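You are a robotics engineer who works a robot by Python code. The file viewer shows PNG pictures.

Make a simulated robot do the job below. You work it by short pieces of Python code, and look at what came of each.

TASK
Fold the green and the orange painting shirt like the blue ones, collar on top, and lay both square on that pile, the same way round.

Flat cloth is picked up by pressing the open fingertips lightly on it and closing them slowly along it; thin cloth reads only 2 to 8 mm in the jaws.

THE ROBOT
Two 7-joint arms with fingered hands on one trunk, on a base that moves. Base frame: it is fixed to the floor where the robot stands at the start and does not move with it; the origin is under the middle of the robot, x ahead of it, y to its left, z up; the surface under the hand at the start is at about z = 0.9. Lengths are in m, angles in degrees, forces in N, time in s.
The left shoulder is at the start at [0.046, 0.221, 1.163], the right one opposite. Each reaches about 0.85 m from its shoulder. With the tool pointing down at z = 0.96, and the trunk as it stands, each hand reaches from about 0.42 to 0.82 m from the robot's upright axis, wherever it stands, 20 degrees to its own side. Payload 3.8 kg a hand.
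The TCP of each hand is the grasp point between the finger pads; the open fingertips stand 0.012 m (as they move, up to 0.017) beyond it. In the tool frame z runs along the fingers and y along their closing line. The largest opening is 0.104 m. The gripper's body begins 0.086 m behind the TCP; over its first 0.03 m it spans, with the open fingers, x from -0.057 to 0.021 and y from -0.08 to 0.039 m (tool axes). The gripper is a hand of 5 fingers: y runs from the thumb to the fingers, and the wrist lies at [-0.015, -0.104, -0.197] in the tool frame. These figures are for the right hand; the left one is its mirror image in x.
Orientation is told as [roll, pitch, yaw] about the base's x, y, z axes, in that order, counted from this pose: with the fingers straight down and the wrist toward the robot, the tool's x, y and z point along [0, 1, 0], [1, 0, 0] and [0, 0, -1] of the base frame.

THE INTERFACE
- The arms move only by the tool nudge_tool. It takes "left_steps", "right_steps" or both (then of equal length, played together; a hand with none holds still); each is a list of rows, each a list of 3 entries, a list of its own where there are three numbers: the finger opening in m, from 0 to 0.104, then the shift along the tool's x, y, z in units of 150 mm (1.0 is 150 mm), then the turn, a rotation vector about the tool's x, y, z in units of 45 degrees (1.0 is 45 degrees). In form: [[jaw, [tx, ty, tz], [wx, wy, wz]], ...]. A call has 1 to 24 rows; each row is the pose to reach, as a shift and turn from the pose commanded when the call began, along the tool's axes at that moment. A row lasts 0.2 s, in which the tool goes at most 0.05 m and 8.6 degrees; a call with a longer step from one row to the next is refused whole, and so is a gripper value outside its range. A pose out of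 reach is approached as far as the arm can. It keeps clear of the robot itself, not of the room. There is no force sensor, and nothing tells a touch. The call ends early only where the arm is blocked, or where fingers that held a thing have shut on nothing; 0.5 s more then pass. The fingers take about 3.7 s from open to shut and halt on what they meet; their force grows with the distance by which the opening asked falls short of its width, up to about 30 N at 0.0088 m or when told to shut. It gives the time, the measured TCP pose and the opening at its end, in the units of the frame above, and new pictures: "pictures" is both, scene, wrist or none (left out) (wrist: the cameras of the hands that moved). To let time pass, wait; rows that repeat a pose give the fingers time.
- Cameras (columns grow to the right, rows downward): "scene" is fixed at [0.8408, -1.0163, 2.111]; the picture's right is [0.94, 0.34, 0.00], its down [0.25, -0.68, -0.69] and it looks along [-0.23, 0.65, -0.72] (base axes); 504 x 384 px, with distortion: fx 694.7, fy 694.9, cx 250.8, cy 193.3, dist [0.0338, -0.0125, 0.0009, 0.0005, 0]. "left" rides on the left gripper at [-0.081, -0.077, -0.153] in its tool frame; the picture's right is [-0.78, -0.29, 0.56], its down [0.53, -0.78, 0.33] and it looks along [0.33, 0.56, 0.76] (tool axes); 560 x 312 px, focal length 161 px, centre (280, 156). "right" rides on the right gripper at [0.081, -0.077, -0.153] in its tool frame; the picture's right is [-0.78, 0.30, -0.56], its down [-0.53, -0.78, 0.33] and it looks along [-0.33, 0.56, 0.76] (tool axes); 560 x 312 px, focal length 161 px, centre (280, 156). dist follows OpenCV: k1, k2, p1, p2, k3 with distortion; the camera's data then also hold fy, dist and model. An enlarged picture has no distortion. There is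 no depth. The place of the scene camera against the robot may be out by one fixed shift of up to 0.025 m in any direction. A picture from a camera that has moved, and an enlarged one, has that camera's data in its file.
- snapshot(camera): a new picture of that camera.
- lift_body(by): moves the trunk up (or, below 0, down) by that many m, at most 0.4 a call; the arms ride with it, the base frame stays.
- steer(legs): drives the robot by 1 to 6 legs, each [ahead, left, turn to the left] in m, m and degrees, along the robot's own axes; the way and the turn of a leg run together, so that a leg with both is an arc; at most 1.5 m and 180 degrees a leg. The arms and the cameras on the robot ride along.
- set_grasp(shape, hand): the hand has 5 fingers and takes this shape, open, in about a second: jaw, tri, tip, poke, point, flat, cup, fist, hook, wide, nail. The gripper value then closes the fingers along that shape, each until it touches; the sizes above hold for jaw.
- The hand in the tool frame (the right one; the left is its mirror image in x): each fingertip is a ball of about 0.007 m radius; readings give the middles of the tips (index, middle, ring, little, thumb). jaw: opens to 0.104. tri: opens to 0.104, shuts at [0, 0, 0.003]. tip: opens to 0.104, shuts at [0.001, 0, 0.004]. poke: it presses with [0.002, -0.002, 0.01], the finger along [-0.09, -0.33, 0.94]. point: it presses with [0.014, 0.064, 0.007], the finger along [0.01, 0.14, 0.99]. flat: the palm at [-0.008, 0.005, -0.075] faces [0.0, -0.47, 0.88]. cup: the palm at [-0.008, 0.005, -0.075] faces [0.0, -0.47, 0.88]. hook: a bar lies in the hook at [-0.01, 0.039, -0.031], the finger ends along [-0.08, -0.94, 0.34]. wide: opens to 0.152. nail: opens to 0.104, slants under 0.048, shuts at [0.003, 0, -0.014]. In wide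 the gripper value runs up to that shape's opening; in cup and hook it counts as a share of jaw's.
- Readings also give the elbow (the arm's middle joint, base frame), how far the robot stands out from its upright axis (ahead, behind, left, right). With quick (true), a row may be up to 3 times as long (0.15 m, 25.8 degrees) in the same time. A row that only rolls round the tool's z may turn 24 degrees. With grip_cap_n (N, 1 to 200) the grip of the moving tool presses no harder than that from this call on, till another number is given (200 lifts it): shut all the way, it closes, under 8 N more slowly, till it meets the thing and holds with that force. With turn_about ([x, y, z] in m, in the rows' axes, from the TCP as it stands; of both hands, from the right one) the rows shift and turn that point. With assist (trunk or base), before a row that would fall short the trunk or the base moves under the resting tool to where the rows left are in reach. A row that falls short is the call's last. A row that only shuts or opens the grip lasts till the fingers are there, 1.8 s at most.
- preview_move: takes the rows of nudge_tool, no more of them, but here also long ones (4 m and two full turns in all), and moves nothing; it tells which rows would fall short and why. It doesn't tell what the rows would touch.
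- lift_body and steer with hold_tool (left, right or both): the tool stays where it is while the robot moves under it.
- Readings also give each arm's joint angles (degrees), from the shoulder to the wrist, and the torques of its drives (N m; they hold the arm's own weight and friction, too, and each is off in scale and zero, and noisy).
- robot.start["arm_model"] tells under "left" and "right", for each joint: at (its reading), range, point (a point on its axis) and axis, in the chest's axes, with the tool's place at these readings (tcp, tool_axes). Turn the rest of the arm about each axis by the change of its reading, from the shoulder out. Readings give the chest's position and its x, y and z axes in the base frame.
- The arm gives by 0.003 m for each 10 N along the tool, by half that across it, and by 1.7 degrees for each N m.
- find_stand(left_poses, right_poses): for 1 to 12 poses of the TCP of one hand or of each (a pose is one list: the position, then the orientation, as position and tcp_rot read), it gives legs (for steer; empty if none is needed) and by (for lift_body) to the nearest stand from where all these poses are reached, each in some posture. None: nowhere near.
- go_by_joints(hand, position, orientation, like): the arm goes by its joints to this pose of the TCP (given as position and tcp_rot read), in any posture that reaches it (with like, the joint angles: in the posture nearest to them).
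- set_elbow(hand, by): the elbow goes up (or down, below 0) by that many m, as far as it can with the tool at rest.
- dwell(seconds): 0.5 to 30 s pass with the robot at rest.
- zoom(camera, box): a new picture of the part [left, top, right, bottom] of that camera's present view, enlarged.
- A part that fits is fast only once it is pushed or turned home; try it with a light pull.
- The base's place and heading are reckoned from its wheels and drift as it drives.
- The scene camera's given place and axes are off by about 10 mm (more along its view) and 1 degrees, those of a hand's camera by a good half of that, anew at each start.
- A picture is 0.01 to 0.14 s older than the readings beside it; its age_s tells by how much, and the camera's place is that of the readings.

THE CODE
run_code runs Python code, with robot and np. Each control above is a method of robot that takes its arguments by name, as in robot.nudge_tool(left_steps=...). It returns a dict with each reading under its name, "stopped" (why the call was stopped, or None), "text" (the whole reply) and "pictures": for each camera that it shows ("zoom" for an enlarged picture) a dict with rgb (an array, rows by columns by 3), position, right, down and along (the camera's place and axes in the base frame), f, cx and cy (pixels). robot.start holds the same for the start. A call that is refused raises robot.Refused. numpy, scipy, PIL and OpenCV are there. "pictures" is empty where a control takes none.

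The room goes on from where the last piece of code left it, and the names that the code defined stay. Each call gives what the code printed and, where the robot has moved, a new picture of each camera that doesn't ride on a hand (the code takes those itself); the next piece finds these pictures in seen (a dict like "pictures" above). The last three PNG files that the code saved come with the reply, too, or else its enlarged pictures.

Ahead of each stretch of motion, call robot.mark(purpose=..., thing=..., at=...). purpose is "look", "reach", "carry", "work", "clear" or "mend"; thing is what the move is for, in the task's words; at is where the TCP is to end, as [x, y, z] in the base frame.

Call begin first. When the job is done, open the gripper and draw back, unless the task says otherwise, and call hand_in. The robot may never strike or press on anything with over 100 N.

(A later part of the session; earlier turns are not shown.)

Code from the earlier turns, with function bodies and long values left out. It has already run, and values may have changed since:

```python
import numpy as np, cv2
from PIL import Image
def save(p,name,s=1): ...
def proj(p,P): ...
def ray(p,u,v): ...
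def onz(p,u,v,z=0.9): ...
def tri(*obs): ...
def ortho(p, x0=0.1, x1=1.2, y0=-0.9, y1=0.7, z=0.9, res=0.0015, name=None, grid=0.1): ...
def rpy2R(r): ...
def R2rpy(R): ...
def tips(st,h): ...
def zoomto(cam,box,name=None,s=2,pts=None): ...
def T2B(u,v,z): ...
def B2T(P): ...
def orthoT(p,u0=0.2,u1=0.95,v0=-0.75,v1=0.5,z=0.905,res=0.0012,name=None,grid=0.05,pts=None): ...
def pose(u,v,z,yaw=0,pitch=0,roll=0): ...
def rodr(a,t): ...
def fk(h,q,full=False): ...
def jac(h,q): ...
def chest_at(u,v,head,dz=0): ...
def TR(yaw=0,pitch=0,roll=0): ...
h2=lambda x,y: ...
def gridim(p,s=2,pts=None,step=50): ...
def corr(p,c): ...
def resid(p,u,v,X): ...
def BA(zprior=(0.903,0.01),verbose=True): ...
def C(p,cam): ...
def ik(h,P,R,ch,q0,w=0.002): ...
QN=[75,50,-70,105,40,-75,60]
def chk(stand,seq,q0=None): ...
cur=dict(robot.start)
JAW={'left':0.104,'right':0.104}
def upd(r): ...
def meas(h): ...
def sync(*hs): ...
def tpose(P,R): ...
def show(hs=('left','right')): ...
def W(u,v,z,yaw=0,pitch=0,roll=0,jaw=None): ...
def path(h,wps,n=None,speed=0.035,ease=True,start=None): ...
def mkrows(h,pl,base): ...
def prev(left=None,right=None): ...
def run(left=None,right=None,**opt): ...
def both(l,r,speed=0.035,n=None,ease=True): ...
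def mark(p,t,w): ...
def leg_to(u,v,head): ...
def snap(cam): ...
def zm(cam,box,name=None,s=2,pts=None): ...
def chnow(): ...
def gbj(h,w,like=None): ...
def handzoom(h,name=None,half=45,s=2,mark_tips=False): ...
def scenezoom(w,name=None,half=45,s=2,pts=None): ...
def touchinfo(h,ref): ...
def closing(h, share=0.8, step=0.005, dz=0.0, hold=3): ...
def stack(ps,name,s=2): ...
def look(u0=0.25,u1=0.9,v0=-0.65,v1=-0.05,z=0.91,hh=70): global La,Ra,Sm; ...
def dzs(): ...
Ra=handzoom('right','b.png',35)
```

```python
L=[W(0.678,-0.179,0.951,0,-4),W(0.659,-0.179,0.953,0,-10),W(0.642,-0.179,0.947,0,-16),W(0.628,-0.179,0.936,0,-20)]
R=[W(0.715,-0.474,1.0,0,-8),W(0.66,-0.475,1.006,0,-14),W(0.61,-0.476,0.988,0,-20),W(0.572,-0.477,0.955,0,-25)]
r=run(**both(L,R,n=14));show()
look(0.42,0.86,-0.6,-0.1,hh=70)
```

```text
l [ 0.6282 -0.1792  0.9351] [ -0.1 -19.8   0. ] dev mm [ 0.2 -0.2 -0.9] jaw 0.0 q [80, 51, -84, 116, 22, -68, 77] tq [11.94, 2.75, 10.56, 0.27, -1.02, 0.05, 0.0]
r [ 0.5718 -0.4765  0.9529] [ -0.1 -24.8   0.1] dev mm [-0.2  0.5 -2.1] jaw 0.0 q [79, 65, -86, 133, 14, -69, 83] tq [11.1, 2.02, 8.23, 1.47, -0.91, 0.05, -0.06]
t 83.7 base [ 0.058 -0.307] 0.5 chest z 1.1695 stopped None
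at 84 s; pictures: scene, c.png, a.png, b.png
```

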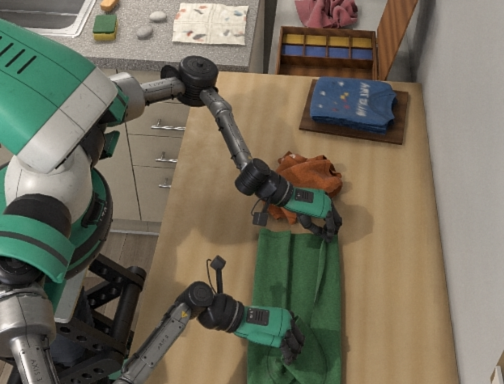

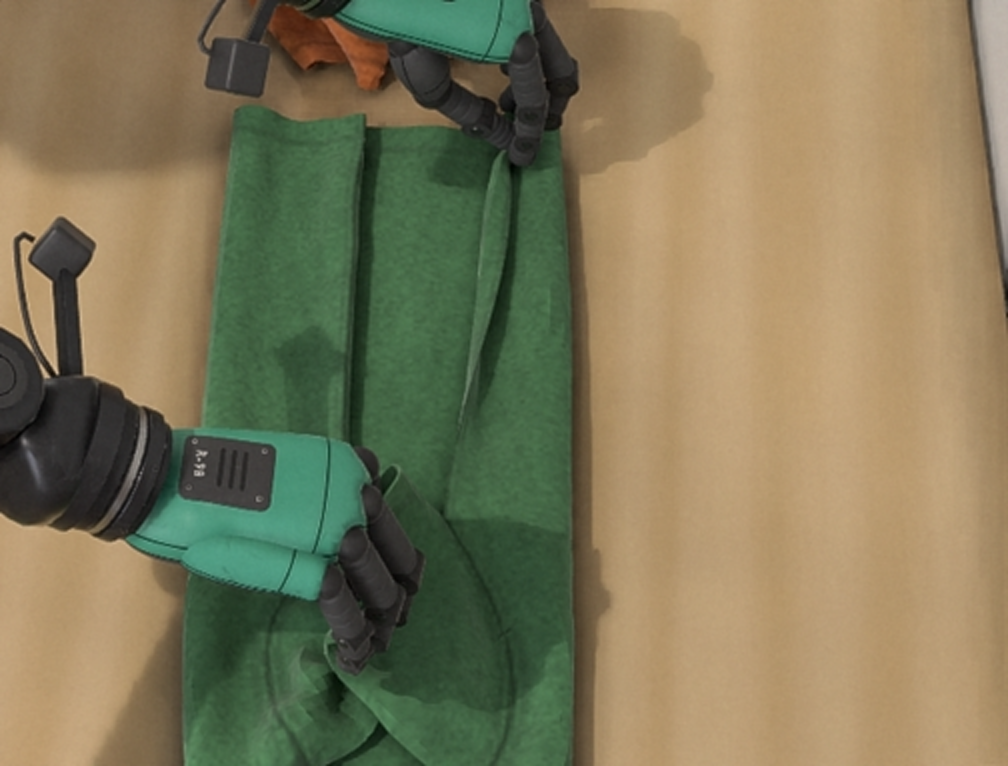

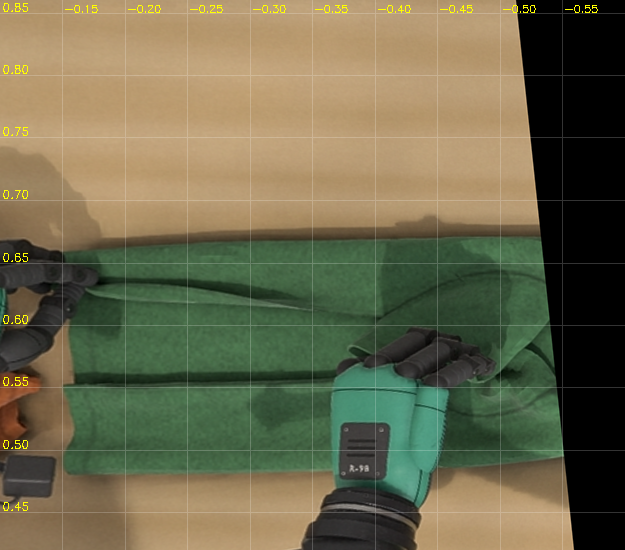

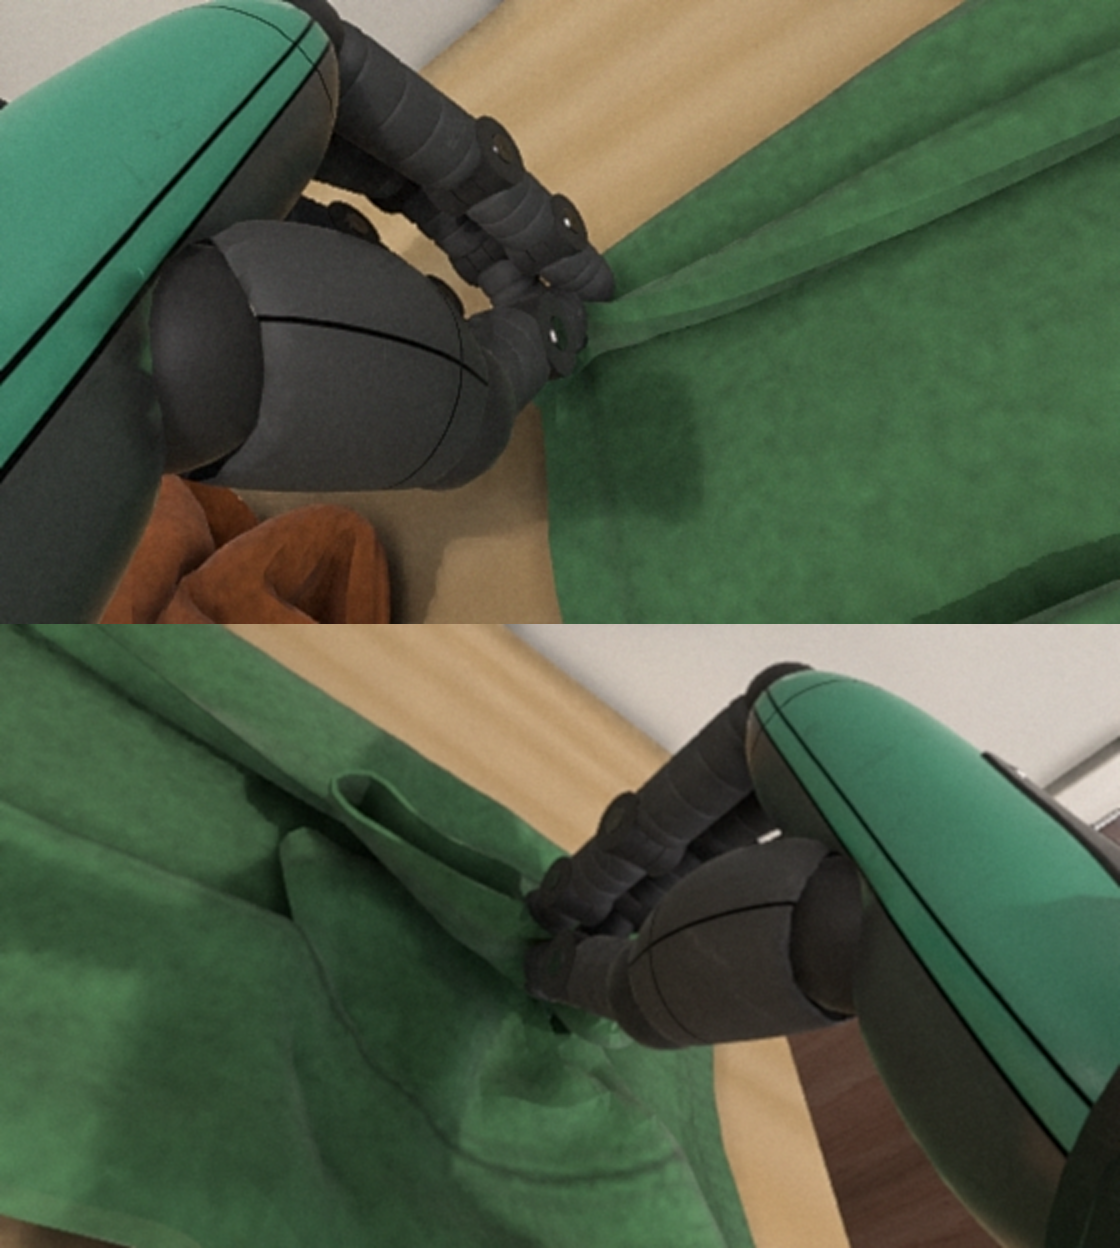

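```python
L=[W(0.622,-0.179,0.933,0,-20),W(0.617,-0.179,0.931,0,-20),W(0.617,-0.179,0.931,0,-20,jaw=0.012),W(0.612,-0.179,0.931,0,-18,jaw=0.02),W(0.607,-0.179,0.931,0,-15,jaw=0.028),W(0.604,-0.179,0.931,0,-12,jaw=0.032),W(0.604,-0.179,0.931,0,-12,jaw=0.032)]
R=[W(0.563,-0.478,0.949,0,-27),W(0.556,-0.478,0.944,0,-28),W(0.556,-0.478,0.944,0,-28,jaw=0.012),W(0.552,-0.478,0.944,0,-26,jaw=0.02),W(0.548,-0.478,0.944,0,-23,jaw=0.028),W(0.545,-0.478,0.944,0,-20,jaw=0.032),W(0.545,-0.478,0.944,0,-20,jaw=0.032)]
mark('clear','green shirt, far side',(0.545,-0.478,0.944))
r=run(left=L,right=R);show()
look(0.42,0.76,-0.6,-0.1,hh=55)
```

```text
Traceback (most recent call last):
  File "code43", line 5, in <module>
    r=run(left=L,right=R);show()
  File "code11", line 50, in run
    kw={h+'_steps':mkrows(h,p[i:i+24],CMD[h]) for h,p in pl.items()}
                   ~~~~~~^^^^^^^^^^^^^^^^^^^^
  File "code11", line 40, in mkrows
    rows.append([float(np.clip(w[6],0,0.104)),(R0_.T@(P-P0)/0.15).tolist(),(Rot.from_matrix(R0_.T@R).as_rotvec(degrees=True)/45).tolist()])
                       ~~~~~~~^^^^^^^^^^^^^^
TypeError: '>=' not supported between instances of 'NoneType' and 'int'
at 84 s; pictures: none, as the robot has not moved
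```

```python
_mk=mkrows
def mkrows(h,pl,base):
    j=JAW[h]
    for w in pl:
        if w[6] is None: w[6]=j
        j=w[6]
    return _mk(h,pl,base)
r=run(left=L,right=R);show()
look(0.42,0.76,-0.6,-0.1,hh=55)
```

```text
l [ 0.6045 -0.1793  0.9296] [ -0.2 -12.    0.1] dev mm [ 0.5 -0.3 -1.4] jaw 0.03 q [80, 52, -83, 118, 32, -71, 73] tq [11.89, 3.03, 10.37, 0.27, -1.02, 0.15, 0.01]
r [ 0.5451 -0.4783  0.9422] [ -0.2 -20.1   0.2] dev mm [ 0.1 -0.3 -1.8] jaw 0.0315 q [78, 67, -86, 136, 19, -71, 82] tq [10.13, 1.92, 7.81, 1.6, -0.96, 0.05, -0.01]
t 86.1 base [ 0.058 -0.307] 0.5 chest z 1.1695 stopped None
at 86 s; pictures: scene, c.png, a.png, b.png
```

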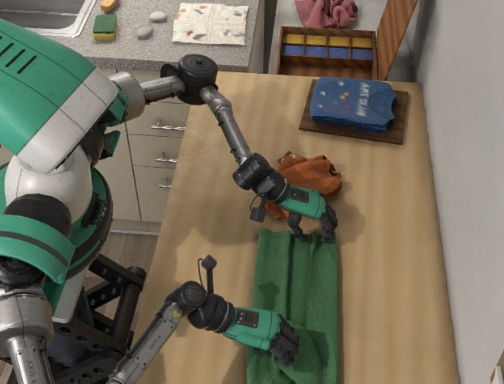

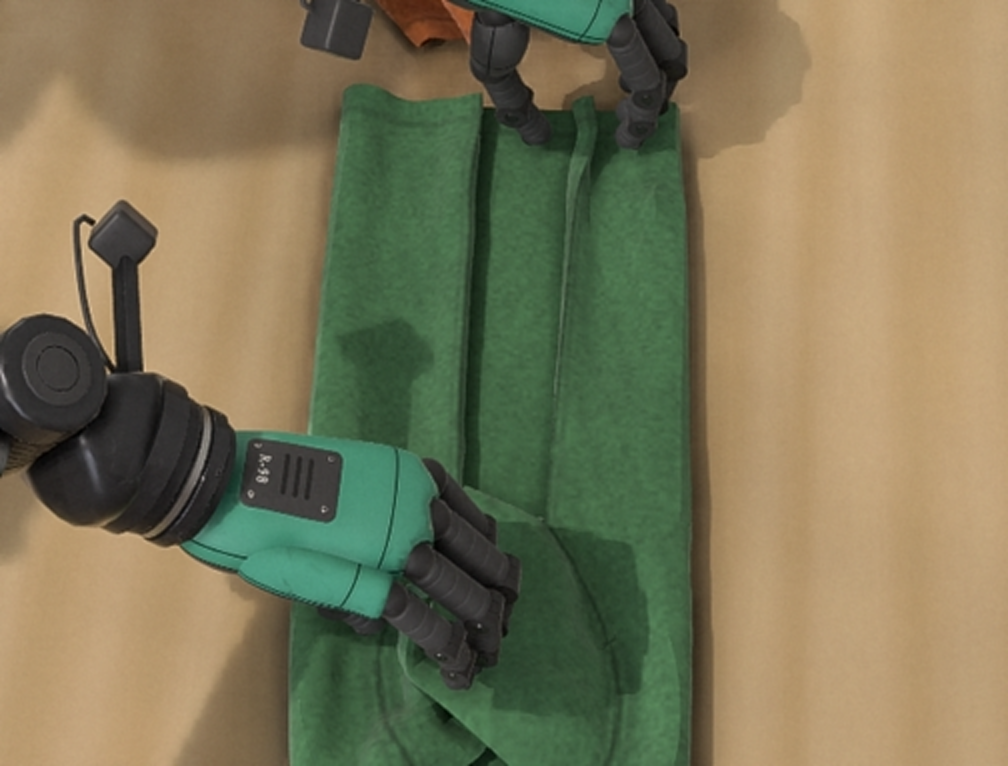

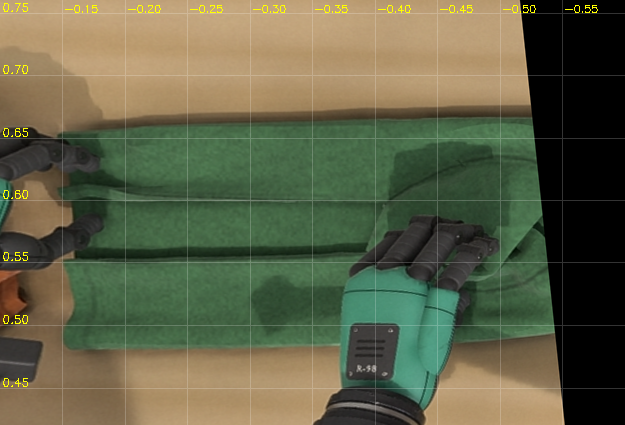

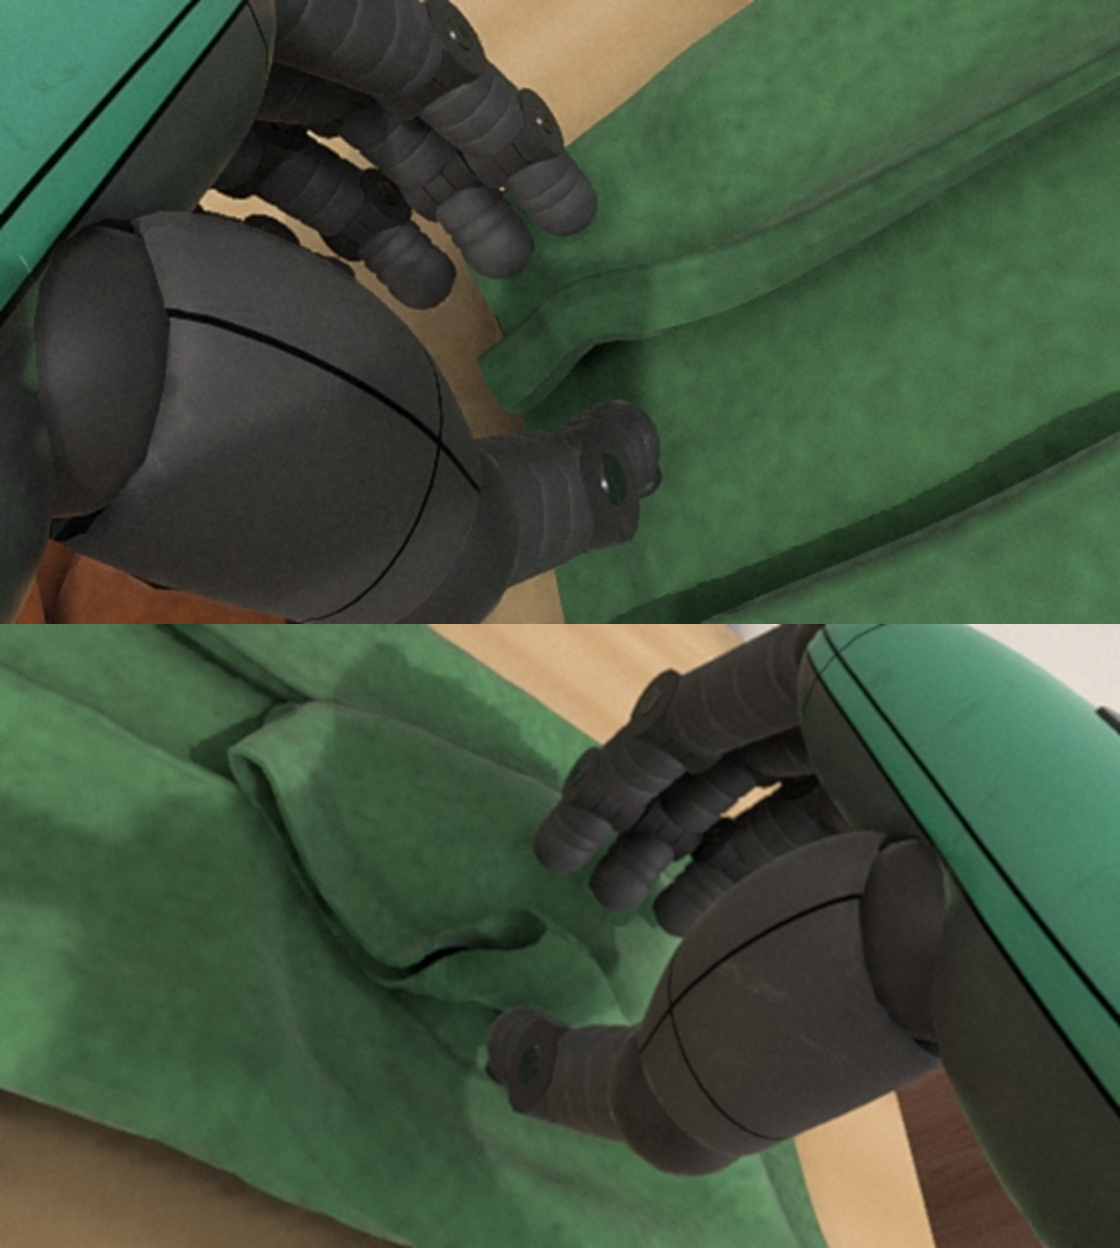

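```python
L=[W(0.588,-0.179,0.929,0,0),W(0.57,-0.179,0.932,0,4),W(0.553,-0.178,0.96,0,0),W(0.545,-0.175,0.99,0,0)]
R=[W(0.532,-0.48,0.945,0,-10),W(0.516,-0.48,0.948,0,-3),W(0.515,-0.475,0.975,0,0),W(0.53,-0.47,1.01,0,0)]
r=run(**both(L,R,n=8));show()
Sm=zm('scene',[220,215,400,384],'c.png')
Rm=snap('right');orthoT(Rm,u0=0.42,u1=0.74,v0=-0.66,v1=-0.1,z=0.912,res=0.0006,name='a.png')
Za=zm('right',[150,70,330,220],'b.png')
def evalst(stand,seq,verbose=False):
    ch=chest_at(*stand);worst=[]
    for h in seq:
        q=QN;m=99;E=0
        for s in seq[h]:
            best=None
            for q0 in (q,QN):
                o=ik(h,T2B(*s[:3]),TR(*s[3:]),ch,q0)
                if best is None or o[1]+o[2]*0.005<best[1]+best[2]*0.005-0.002: best=o
                if best[1]<0.002 and best[2]<0.5: break
            q,e,er,mar,pts=best;m=min(m,mar.min());E=max(E,e+er*0.005)
            if verbose: print(' ',h[0],s,'err %.3f %.1f'%(e,er),'mar %d j%d'%(mar.min(),mar.argmin()+1),q.round().astype(int).tolist(),'elb',B2T(pts[3]).round(2).tolist())
        worst.append((h,round(E,3),round(m)))
    return worst
seq={'left':[(0.505,-0.17,0.915,30,0),(0.505,-0.17,0.915,65,0),(0.505,-0.37,1.1,60,-10),(0.51,-0.56,0.95,50,-20),(0.515,-0.39,0.92,55,0),(0.515,-0.52,1.15,40,0)],
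'right':[(0.635,-0.17,0.915,50,0),(0.635,-0.17,0.915,105,0),(0.635,-0.37,1.1,100,-10),(0.64,-0.56,0.95,95,-20),(0.635,-0.39,0.92,105,0),(0.635,-0.52,1.15,90,0)]}
for stand in [(0.058,-0.307,0,0),(0.058,-0.307,0,0.12),(0.03,-0.38,0,0.08)]:
    print(stand,evalst(stand,seq,True))
```

```text
l [ 0.5454 -0.1755  0.9886] [-0.1  0.  -0.1] dev mm [ 0.4 -0.5 -1.4] jaw 0.03 q [88, 54, -77, 123, 55, -84, 68] tq [11.49, 1.94, 10.33, -1.04, -0.8, 0.08, 0.0]
r [ 0.5297 -0.4702  1.0083] [-0.2  0.1  0.1] dev mm [-0.3 -0.2 -1.7] jaw 0.0319 q [93, 61, -78, 128, 60, -83, 67] tq [11.59, 1.18, 8.17, 0.03, -0.82, 0.29, 0.01]
t 88.3 base [ 0.058 -0.307] 0.5 chest z 1.1685 stopped None
  l (0.505, -0.17, 0.915, 30, 0) err 0.000 0.0 mar 17 j4 [101, 46, -103, 127, 51, -94, 112] elb [0.33, 0.1, 1.17]
  l (0.505, -0.17, 0.915, 65, 0) err 0.000 0.0 mar 16 j6 [116, 29, -117, 114, 77, -98, 147] elb [0.36, 0.04, 1.23]
  l (0.505, -0.37, 1.1, 60, -10) err 0.000 0.0 mar 5 j6 [138, -12, -111, 77, 104, -109, 134] elb [0.32, -0.17, 1.34]
  l (0.51, -0.56, 0.95, 50, -20) err 0.084 13.7 mar 2 j2 [96, -21, -97, 71, 51, -113, 131] elb [0.37, -0.22, 1.16]
  l (0.515, -0.39, 0.92, 55, 0) err 0.000 0.0 mar 14 j2 [110, -9, -110, 80, 83, -100, 141] elb [0.38, -0.16, 1.21]
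  l (0.515, -0.52, 1.15, 40, 0) err 0.029 4.1 mar 2 j2 [128, -21, -90, 57, 85, -108, 112] elb [0.33, -0.22, 1.3]
  r (0.635, -0.17, 0.915, 50, 0) err 0.000 0.0 mar 28 j2 [83, 6, -78, 68, 66, -58, 11] elb [0.39, -0.53, 1.1]
  r (0.635, -0.17, 0.915, 105, 0) err 0.006 0.8 mar 4 j2 [89, -19, -65, 11, 98, -79, -80] elb [0.37, -0.41, 1.14]
  r (0.635, -0.37, 1.1, 100, -10) err 0.000 0.0 mar 22 j6 [96, 23, -62, 53, 116, -92, -64] elb [0.38, -0.62, 1.17]
  r (0.64, -0.56, 0.95, 95, -20) err 0.000 0.0 mar 17 j6 [77, 37, -52, 41, 118, -98, -91] elb [0.34, -0.68, 1.09]
  r (0.635, -0.39, 0.92, 105, 0) err 0.000 0.0 mar 29 j6 [83, 24, -69, 56, 107, -85, -76] elb [0.38, -0.62, 1.1]
  r (0.635, -0.52, 1.15, 90, 0) err 0.000 0.0 mar 15 j6 [109, 36, -74, 51, 119, -100, -64] elb [0.35, -0.68, 1.22]
(0.058, -0.307, 0, 0) [('left', np.float64(0.153), 2), ('right', np.float64(0.01), 4)]
  l (0.505, -0.17, 0.915, 30, 0) err 0.000 0.0 mar 21 j6 [66, 44, -88, 118, 25, -94, 106] elb [0.3, 0.1, 1.16]
  l (0.505, -0.17, 0.915, 65, 0) err 0.000 0.0 mar 13 j6 [87, 31, -108, 106, 54, -101, 146] elb [0.36, 0.04, 1.23]
  l (0.505, -0.37, 1.1, 60, -10) err 0.000 0.0 mar 9 j6 [122, -13, -114, 82, 94, -106, 145] elb [0.36, -0.18, 1.39]
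  l (0.51, -0.56, 0.95, 50, -20) err 0.087 13.2 mar 2 j2 [67, -21, -91, 65, 16, -113, 124] elb [0.33, -0.22, 1.15]
  l (0.515, -0.39, 0.92, 55, 0) err 0.000 0.0 mar 12 j6 [84, -9, -104, 72, 57, -103, 139] elb [0.38, -0.16, 1.21]
  l (0.515, -0.52, 1.15, 40, 0) err 0.022 3.1 mar 2 j2 [109, -21, -90, 64, 70, -108, 119] elb [0.36, -0.22, 1.34]
  r (0.635, -0.17, 0.915, 50, 0) err 0.000 0.0 mar 24 j2 [70, 2, -78, 58, 58, -48, 6] elb [0.37, -0.51, 1.16]
  r (0.635, -0.17, 0.915, 105, 0) err 0.019 2.6 mar 5 j2 [79, -18, -76, 11, 106, -68, -87] elb [0.36, -0.41, 1.2]
  r (0.635, -0.37, 1.1, 100, -10) err 0.000 0.0 mar 29 j6 [82, 25, -60, 58, 110, -85, -70] elb [0.37, -0.63, 1.22]
  r (0.64, -0.56, 0.95, 95, -20) err 0.002 0.3 mar 9 j4 [74, 22, -41, 12, 100, -98, -112] elb [0.37, -0.62, 1.2]
  r (0.635, -0.39, 0.92, 105, 0) err 0.000 0.0 mar 34 j6 [71, 17, -64, 44, 98, -80, -88] elb [0.37, -0.59, 1.17]
  r (0.635, -0.52, 1.15, 90, 0) err 0.000 0.0 mar 25 j6 [92, 42, -70, 64, 114, -90, -66] elb [0.34, -0.7, 1.27]
(0.058, -0.307, 0, 0.12) [('left', np.float64(0.154), 2), ('right', np.float64(0.033), 5)]
  l (0.505, -0.17, 0.915, 30, 0) err 0.000 0.0 mar 23 j4 [69, 57, -83, 121, 31, -87, 97] elb [0.24, 0.07, 1.16]
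  l (0.505, -0.17, 0.915, 65, 0) err 0.000 0.0 mar 15 j6 [91, 44, -105, 110, 52, -100, 135] elb [0.3, 0.02, 1.21]
  l (0.505, -0.37, 1.1, 60, -10) err 0.000 0.0 mar 12 j6 [130, 0, -117, 92, 94, -102, 140] elb [0.33, -0.19, 1.39]
  l (0.51, -0.56, 0.95, 50, -20) err 0.042 7.3 mar 2 j2 [81, -21, -98, 62, 34, -113, 127] elb [0.33, -0.29, 1.17]
  l (0.515, -0.39, 0.92, 55, 0) err 0.000 0.0 mar 17 j6 [96, 4, -110, 86, 66, -98, 139] elb [0.37, -0.17, 1.23]
  l (0.515, -0.52, 1.15, 40, 0) err 0.000 0.0 mar 7 j2 [124, -15, -102, 65, 88, -101, 114] elb [0.32, -0.26, 1.36]
  r (0.635, -0.17, 0.915, 50, 0) err 0.002 0.2 mar 2 j2 [82, -21, -89, 23, 83, -43, -7] elb [0.33, -0.47, 1.18]
  r (0.635, -0.17, 0.915, 105, 0) err 0.051 6.9 mar 2 j2 [84, -21, -89, 14, 119, -62, -80] elb [0.33, -0.47, 1.18]
  r (0.635, -0.37, 1.1, 100, -10) err 0.000 0.0 mar 28 j6 [91, 8, -61, 37, 109, -87, -72] elb [0.37, -0.62, 1.23]
  r (0.64, -0.56, 0.95, 95, -20) err 0.000 0.0 mar 13 j4 [77, 17, -40, 15, 99, -95, -103] elb [0.35, -0.67, 1.17]
  r (0.635, -0.39, 0.92, 105, 0) err 0.001 0.1 mar 10 j4 [82, -5, -58, 13, 91, -83, -94] elb [0.36, -0.55, 1.18]
  r (0.635, -0.52, 1.15, 90, 0) err 0.000 0.0 mar 23 j6 [98, 28, -69, 52, 111, -91, -63] elb [0.35, -0.71, 1.26]
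(0.03, -0.38, 0, 0.08) [('left', np.float64(0.078), 2), ('right', np.float64(0.086), 2)]
at 88 s; pictures: scene, c.png, a.png, b.png
```

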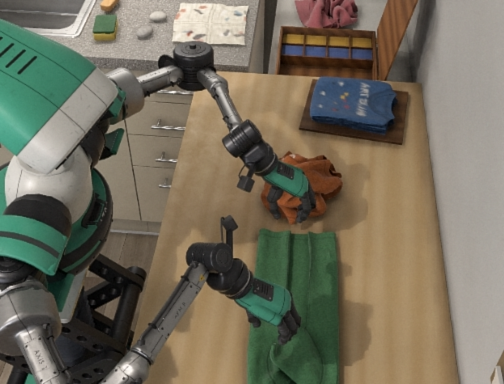

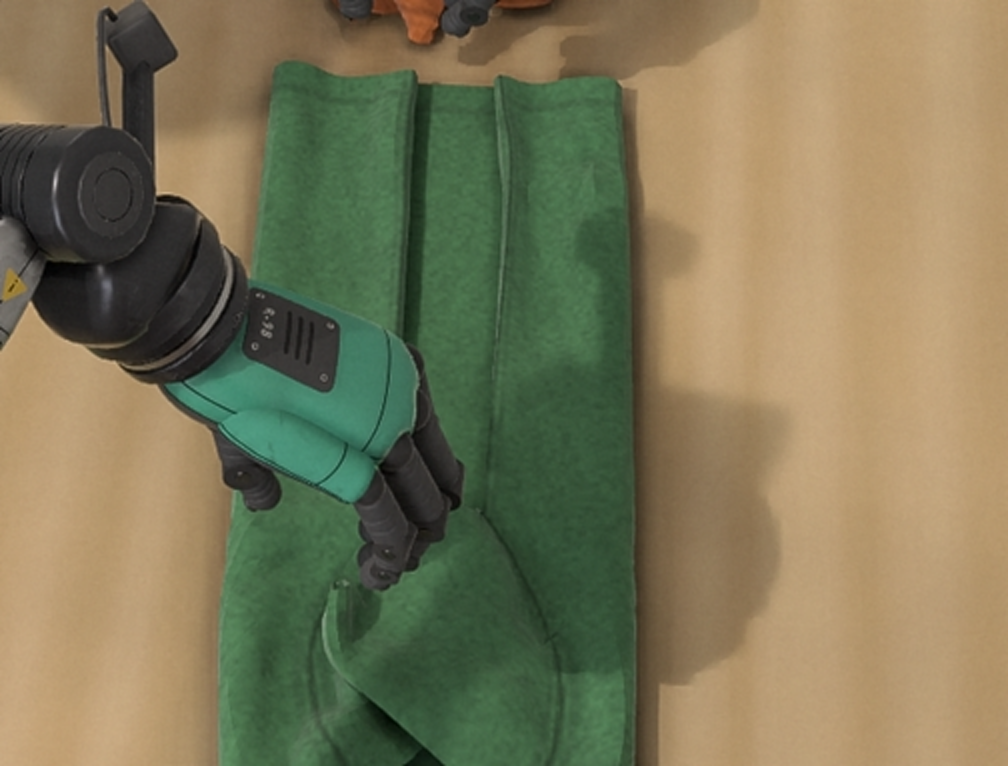

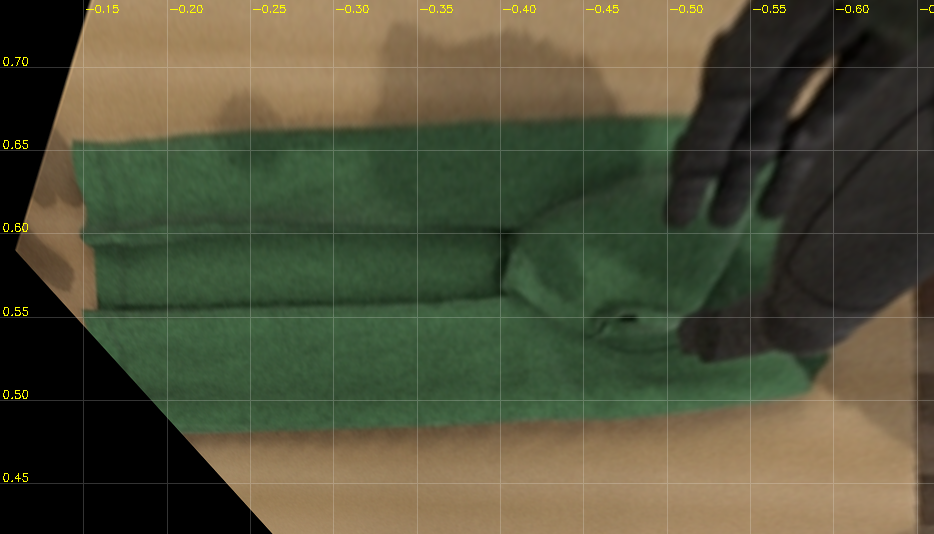

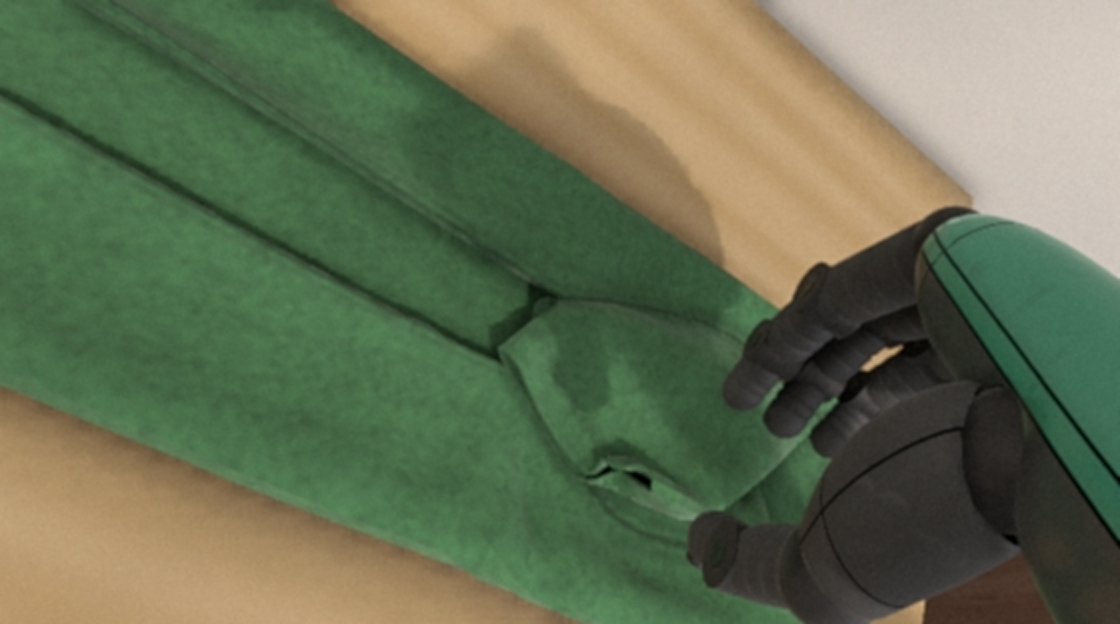

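```python
seq={'left':[(0.505,-0.166,0.915,-85,-2),(0.507,-0.27,1.04,-88,0),(0.51,-0.38,1.075,-88,5),(0.516,-0.55,0.96,-88,15)],
'right':[(0.632,-0.166,0.915,75,-2),(0.634,-0.27,1.04,85,-5),(0.637,-0.38,1.075,90,-10),(0.643,-0.55,0.96,95,-20)]}
print(evalst((0.058,-0.307,0.5,0),seq,True))
sync()
L=[W(0.51,-0.168,0.985,-50,0,jaw=0.034),W(0.505,-0.166,0.935,-85,-2,jaw=0.034)]
R=[W(0.60,-0.33,1.03,40,0,jaw=0.034),W(0.63,-0.19,0.98,72,0),W(0.632,-0.166,0.935,77,-2)]
pl=both(L,R,n=17);prev(**pl)
```

```text
l (0.505, -0.166, 0.915, -85, -2) err 0.000 0.0 mar 36 j4 [62, 58, -57, 108, 100, -68, -45] elb [0.25, 0.15, 1.07]
  l (0.507, -0.27, 1.04, -88, 0) err 0.000 0.0 mar 40 j4 [89, 42, -68, 104, 105, -75, -28] elb [0.34, 0.09, 1.14]
  l (0.51, -0.38, 1.075, -88, 5) err 0.000 0.0 mar 39 j6 [100, 20, -75, 89, 103, -76, -18] elb [0.38, -0.01, 1.19]
  l (0.516, -0.55, 0.96, -88, 15) err 0.000 0.0 mar 2 j2 [96, -21, -85, 45, 94, -73, -24] elb [0.37, -0.21, 1.16]
  r (0.632, -0.166, 0.915, 75, -2) err 0.000 0.0 mar 26 j2 [81, 4, -73, 57, 85, -59, -28] elb [0.39, -0.52, 1.09]
  r (0.634, -0.27, 1.04, 85, -5) err 0.000 0.0 mar 40 j6 [90, 18, -65, 66, 101, -75, -41] elb [0.39, -0.59, 1.14]
  r (0.637, -0.38, 1.075, 90, -10) err 0.000 0.0 mar 31 j6 [90, 30, -60, 66, 111, -84, -54] elb [0.37, -0.65, 1.14]
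  r (0.643, -0.55, 0.96, 95, -20) err 0.000 0.0 mar 17 j6 [77, 37, -52, 43, 118, -97, -89] elb [0.34, -0.68, 1.1]
[('left', np.float64(0.0), 2), ('right', np.float64(0.0), 18)]
every row is in reach
left fingertips at the last pose, as now bent (base frame): [[0.532, -0.061, 0.932], [0.548, -0.055, 0.932], [0.564, -0.05, 0.936], [0.578, -0.047, 0.948], [0.522, -0.014, 0.932]]
right fingertips at the last pose, as now bent (base frame): [[0.646, 0.017, 0.932], [0.663, 0.018, 0.932], [0.68, 0.019, 0.936], [0.694, 0.02, 0.948], [0.653, -0.03, 0.931]]
at 88 s; pictures: scene
```

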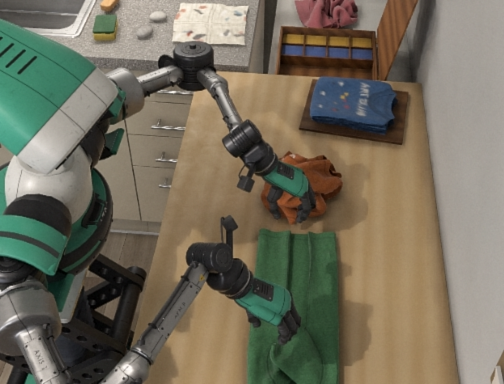

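```python
mark('reach','green shirt, hem corners',(0.632,-0.166,0.935))
r=run(**pl,grip_cap_n=12);show()
La=handzoom('left',None,45);Ra=handzoom('right',None,45);stack([La,Ra],'b.png')
def hand_ortho(h,p,name,z=0.91,d=0.09):
    c=B2T(meas(h)[0]);return orthoT(p,u0=c[0]-d,u1=c[0]+d,v0=c[1]-d,v1=c[1]+d,z=z,res=0.0003,name=name,grid=0.02,pts=B2T(tips(cur,h)))
Image.fromarray(np.hstack([hand_ortho('left',La,None)[:598,:598],hand_ortho('right',Ra,None)[:598,:598]])).save('a.png')
scenezoom((0.57,-0.17,0.92),'c.png',55)
```

```text
l [ 0.5046 -0.1656  0.9354] [-84.9  -1.9   0.1] dev mm [-0.4  0.4  0.4] jaw 0.0331 q [77, 62, -72, 108, 108, -64, -46] tq [10.54, 4.04, 10.28, 0.29, 0.27, 0.51, 0.09]
r [ 0.6306 -0.1653  0.9345] [77.3 -1.9 -0.1] dev mm [-1.4  0.7 -0.5] jaw 0.0342 q [84, 2, -74, 54, 90, -61, -31] tq [18.52, -0.59, 7.22, 2.74, 0.26, 0.63, 0.03]
t 92.3 base [ 0.058 -0.307] 0.5 chest z 1.1687 stopped None
at 92 s; pictures: scene, b.png, a.png, c.png
```

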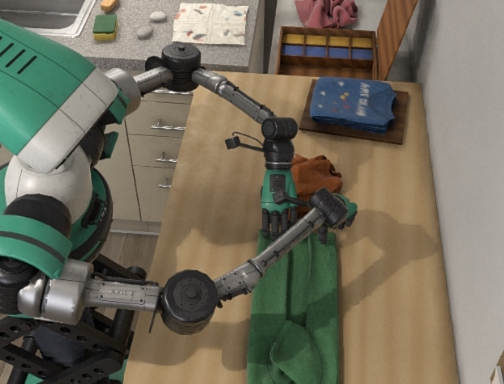

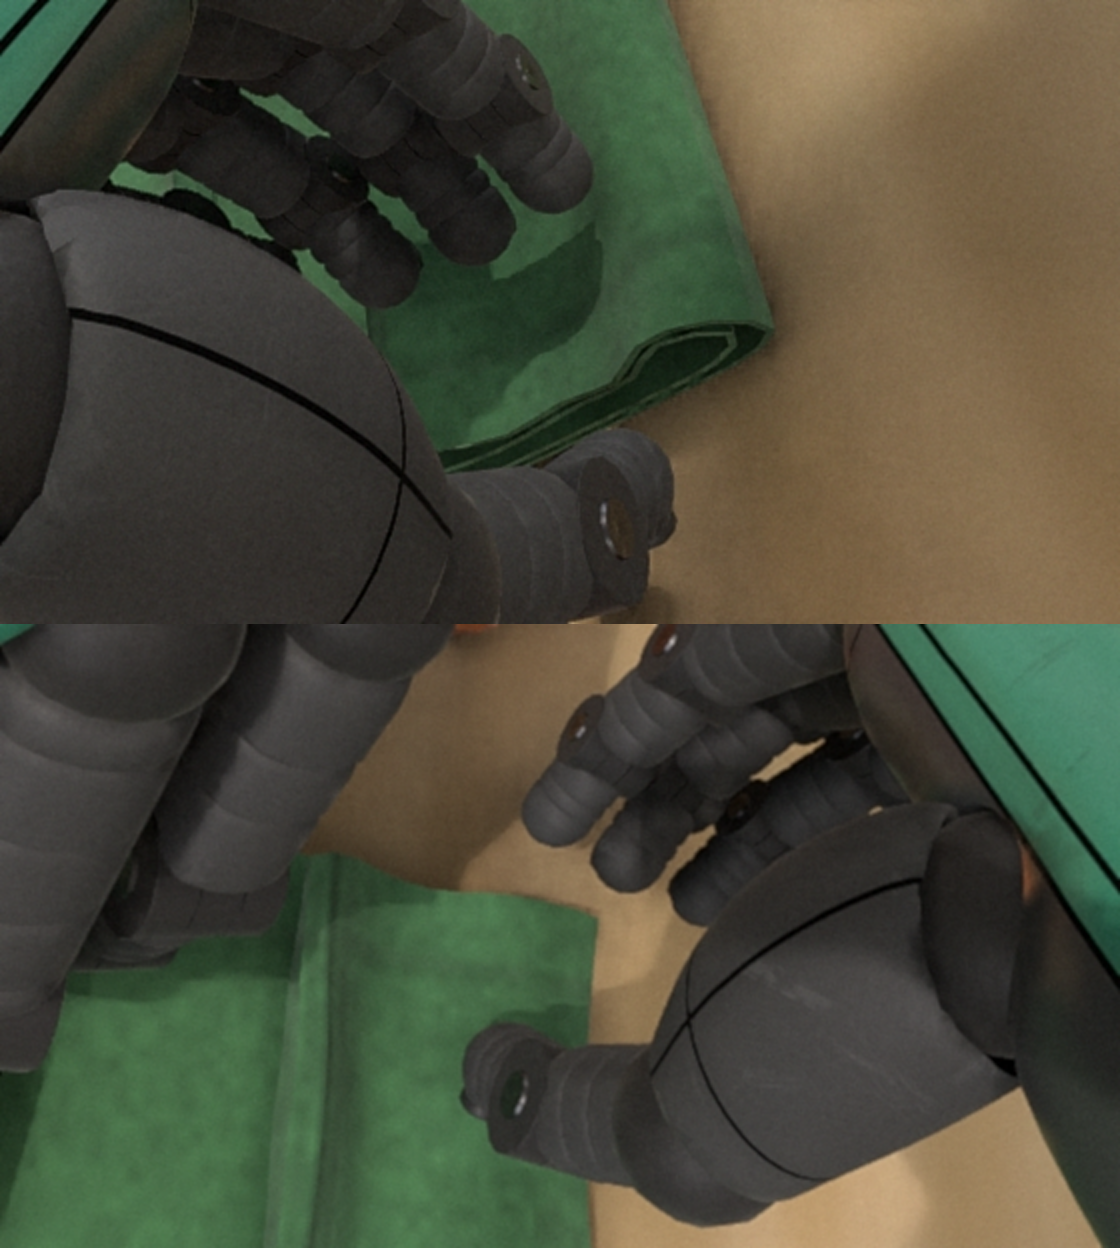

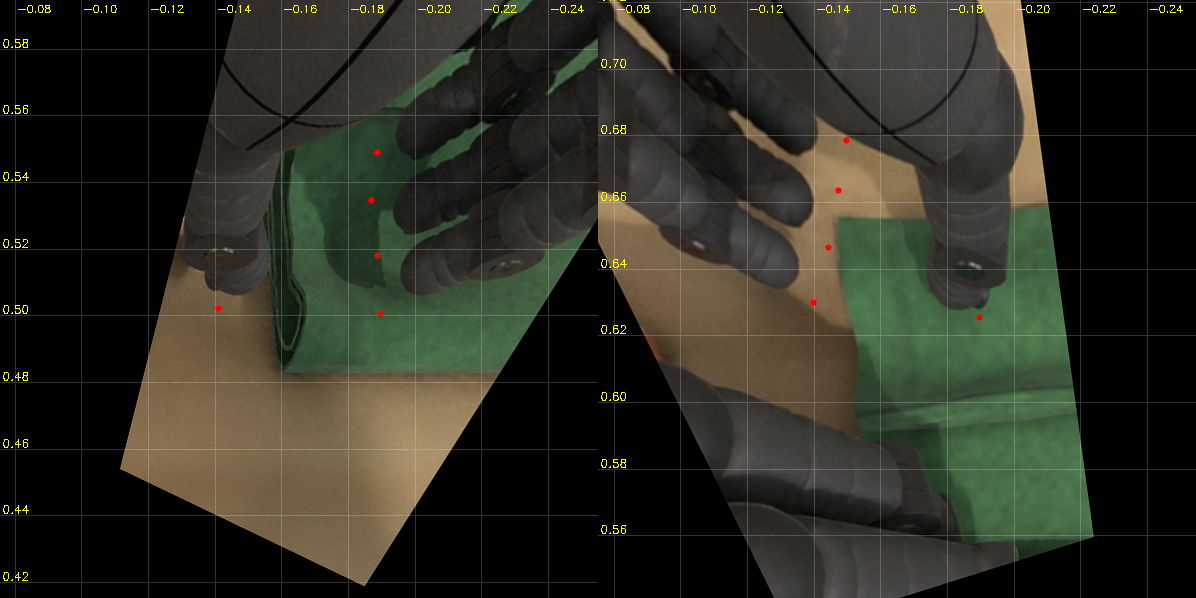

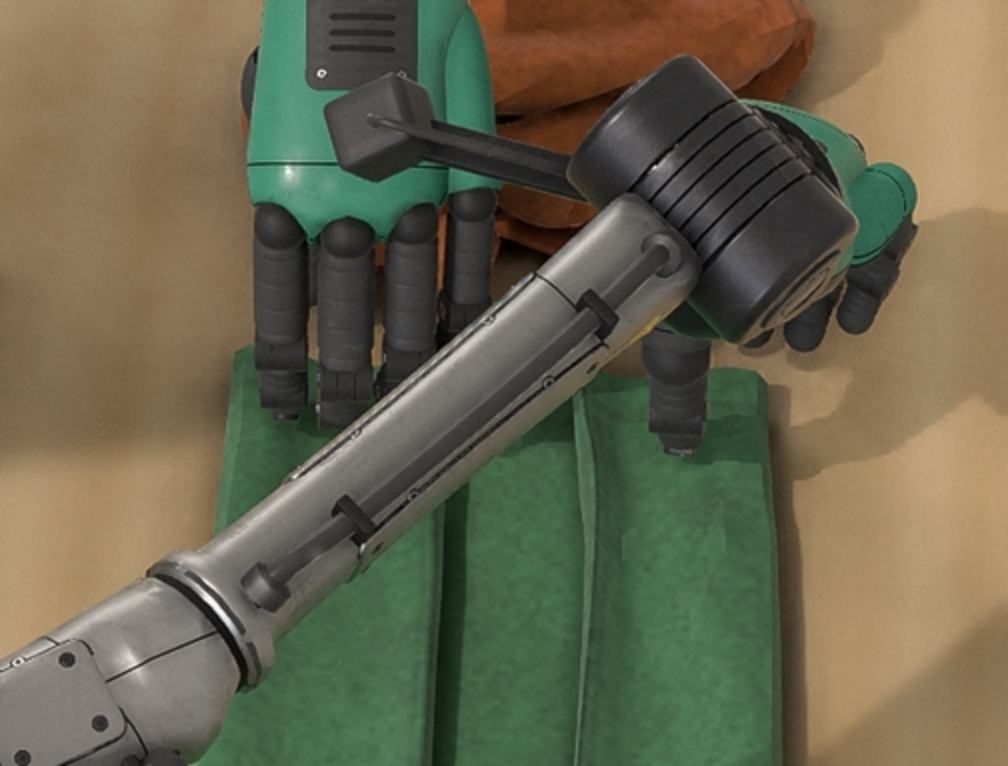

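```python
run(**both([W(0.504,-0.167,0.913,-85,-2)],[W(0.633,-0.163,0.912,78,-1)],n=3));print(dzs())
mark('work','green shirt, fold the hem up to the collar',(0.643,-0.55,0.96))
r=run(left=closing('left',share=1.1,step=0.004,hold=2),right=closing('right',share=-1.1,step=0.004,hold=2),grip_cap_n=12);show();print(cur['right_fingertips'],cur['left_fingertips'])
if not cur['stopped']:
    r=run(**both([W(0.505,-0.187,0.935,-85,-2),W(0.505,-0.198,0.965,-86,0)],[W(0.635,-0.184,0.935,79,-1),W(0.634,-0.195,0.965,81,-2)],n=5));show()
La=handzoom('left',None,55);Ra=handzoom('right',None,55);stack([La,Ra],'b.png')
scenezoom((0.57,-0.25,0.92),'c.png',75)
```

```text
{'left': np.float64(0.0040999999999999925), 'right': np.float64(0.00539999999999996)}
l [ 0.5049 -0.1825  0.9164] [-84.8  -2.    0.2] dev mm [-0.5  0.9  3.4] jaw 0.0122 q [76, 60, -74, 108, 106, -61, -45] tq [8.82, 2.97, 8.13, 0.21, 0.0, 0.13, 0.01]
r [ 0.6278 -0.1774  0.9145] [78.1 -1.2  0.1] dev mm [-1.8  1.7  2.5] jaw 0.0141 q [84, 4, -76, 56, 91, -60, -33] tq [15.88, -0.19, 5.46, 1.55, -0.09, 0.01, -0.07]
t 96.3 base [ 0.058 -0.307] 0.5 chest z 1.1686 stopped None
[[0.0058, 0.0115, 0.0033], [-0.0119, 0.0132, 0.0027], [-0.0286, 0.0084, 0.0006], [-0.0437, 0.0109, -0.0119], [0.0013, -0.0044, -0.0012]] [[-0.0058, 0.0102, 0.0031], [0.0111, 0.0111, 0.0019], [0.0275, 0.0088, 0.001], [0.0427, 0.0111, -0.0112], [-0.0008, -0.0037, -0.0001]]
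l [ 0.5046 -0.1976  0.9656] [-85.7  -0.1   0.1] dev mm [-0.4  0.4  0.6] jaw 0.0068 q [82, 56, -72, 109, 106, -67, -39] tq [10.89, 2.63, 10.34, -0.2, 0.3, 0.48, 0.03]
r [ 0.6329 -0.1944  0.9651] [81.2 -2.2 -0.2] dev mm [-1.1  0.6  0.1] jaw 0.008 q [87, 6, -72, 57, 94, -66, -36] tq [18.95, -1.4, 7.82, 2.11, 0.38, 0.49, -0.03]
t 97.9 base [ 0.058 -0.307] 0.5 chest z 1.1687 stopped None
at 98 s; pictures: scene, b.png, c.png
```

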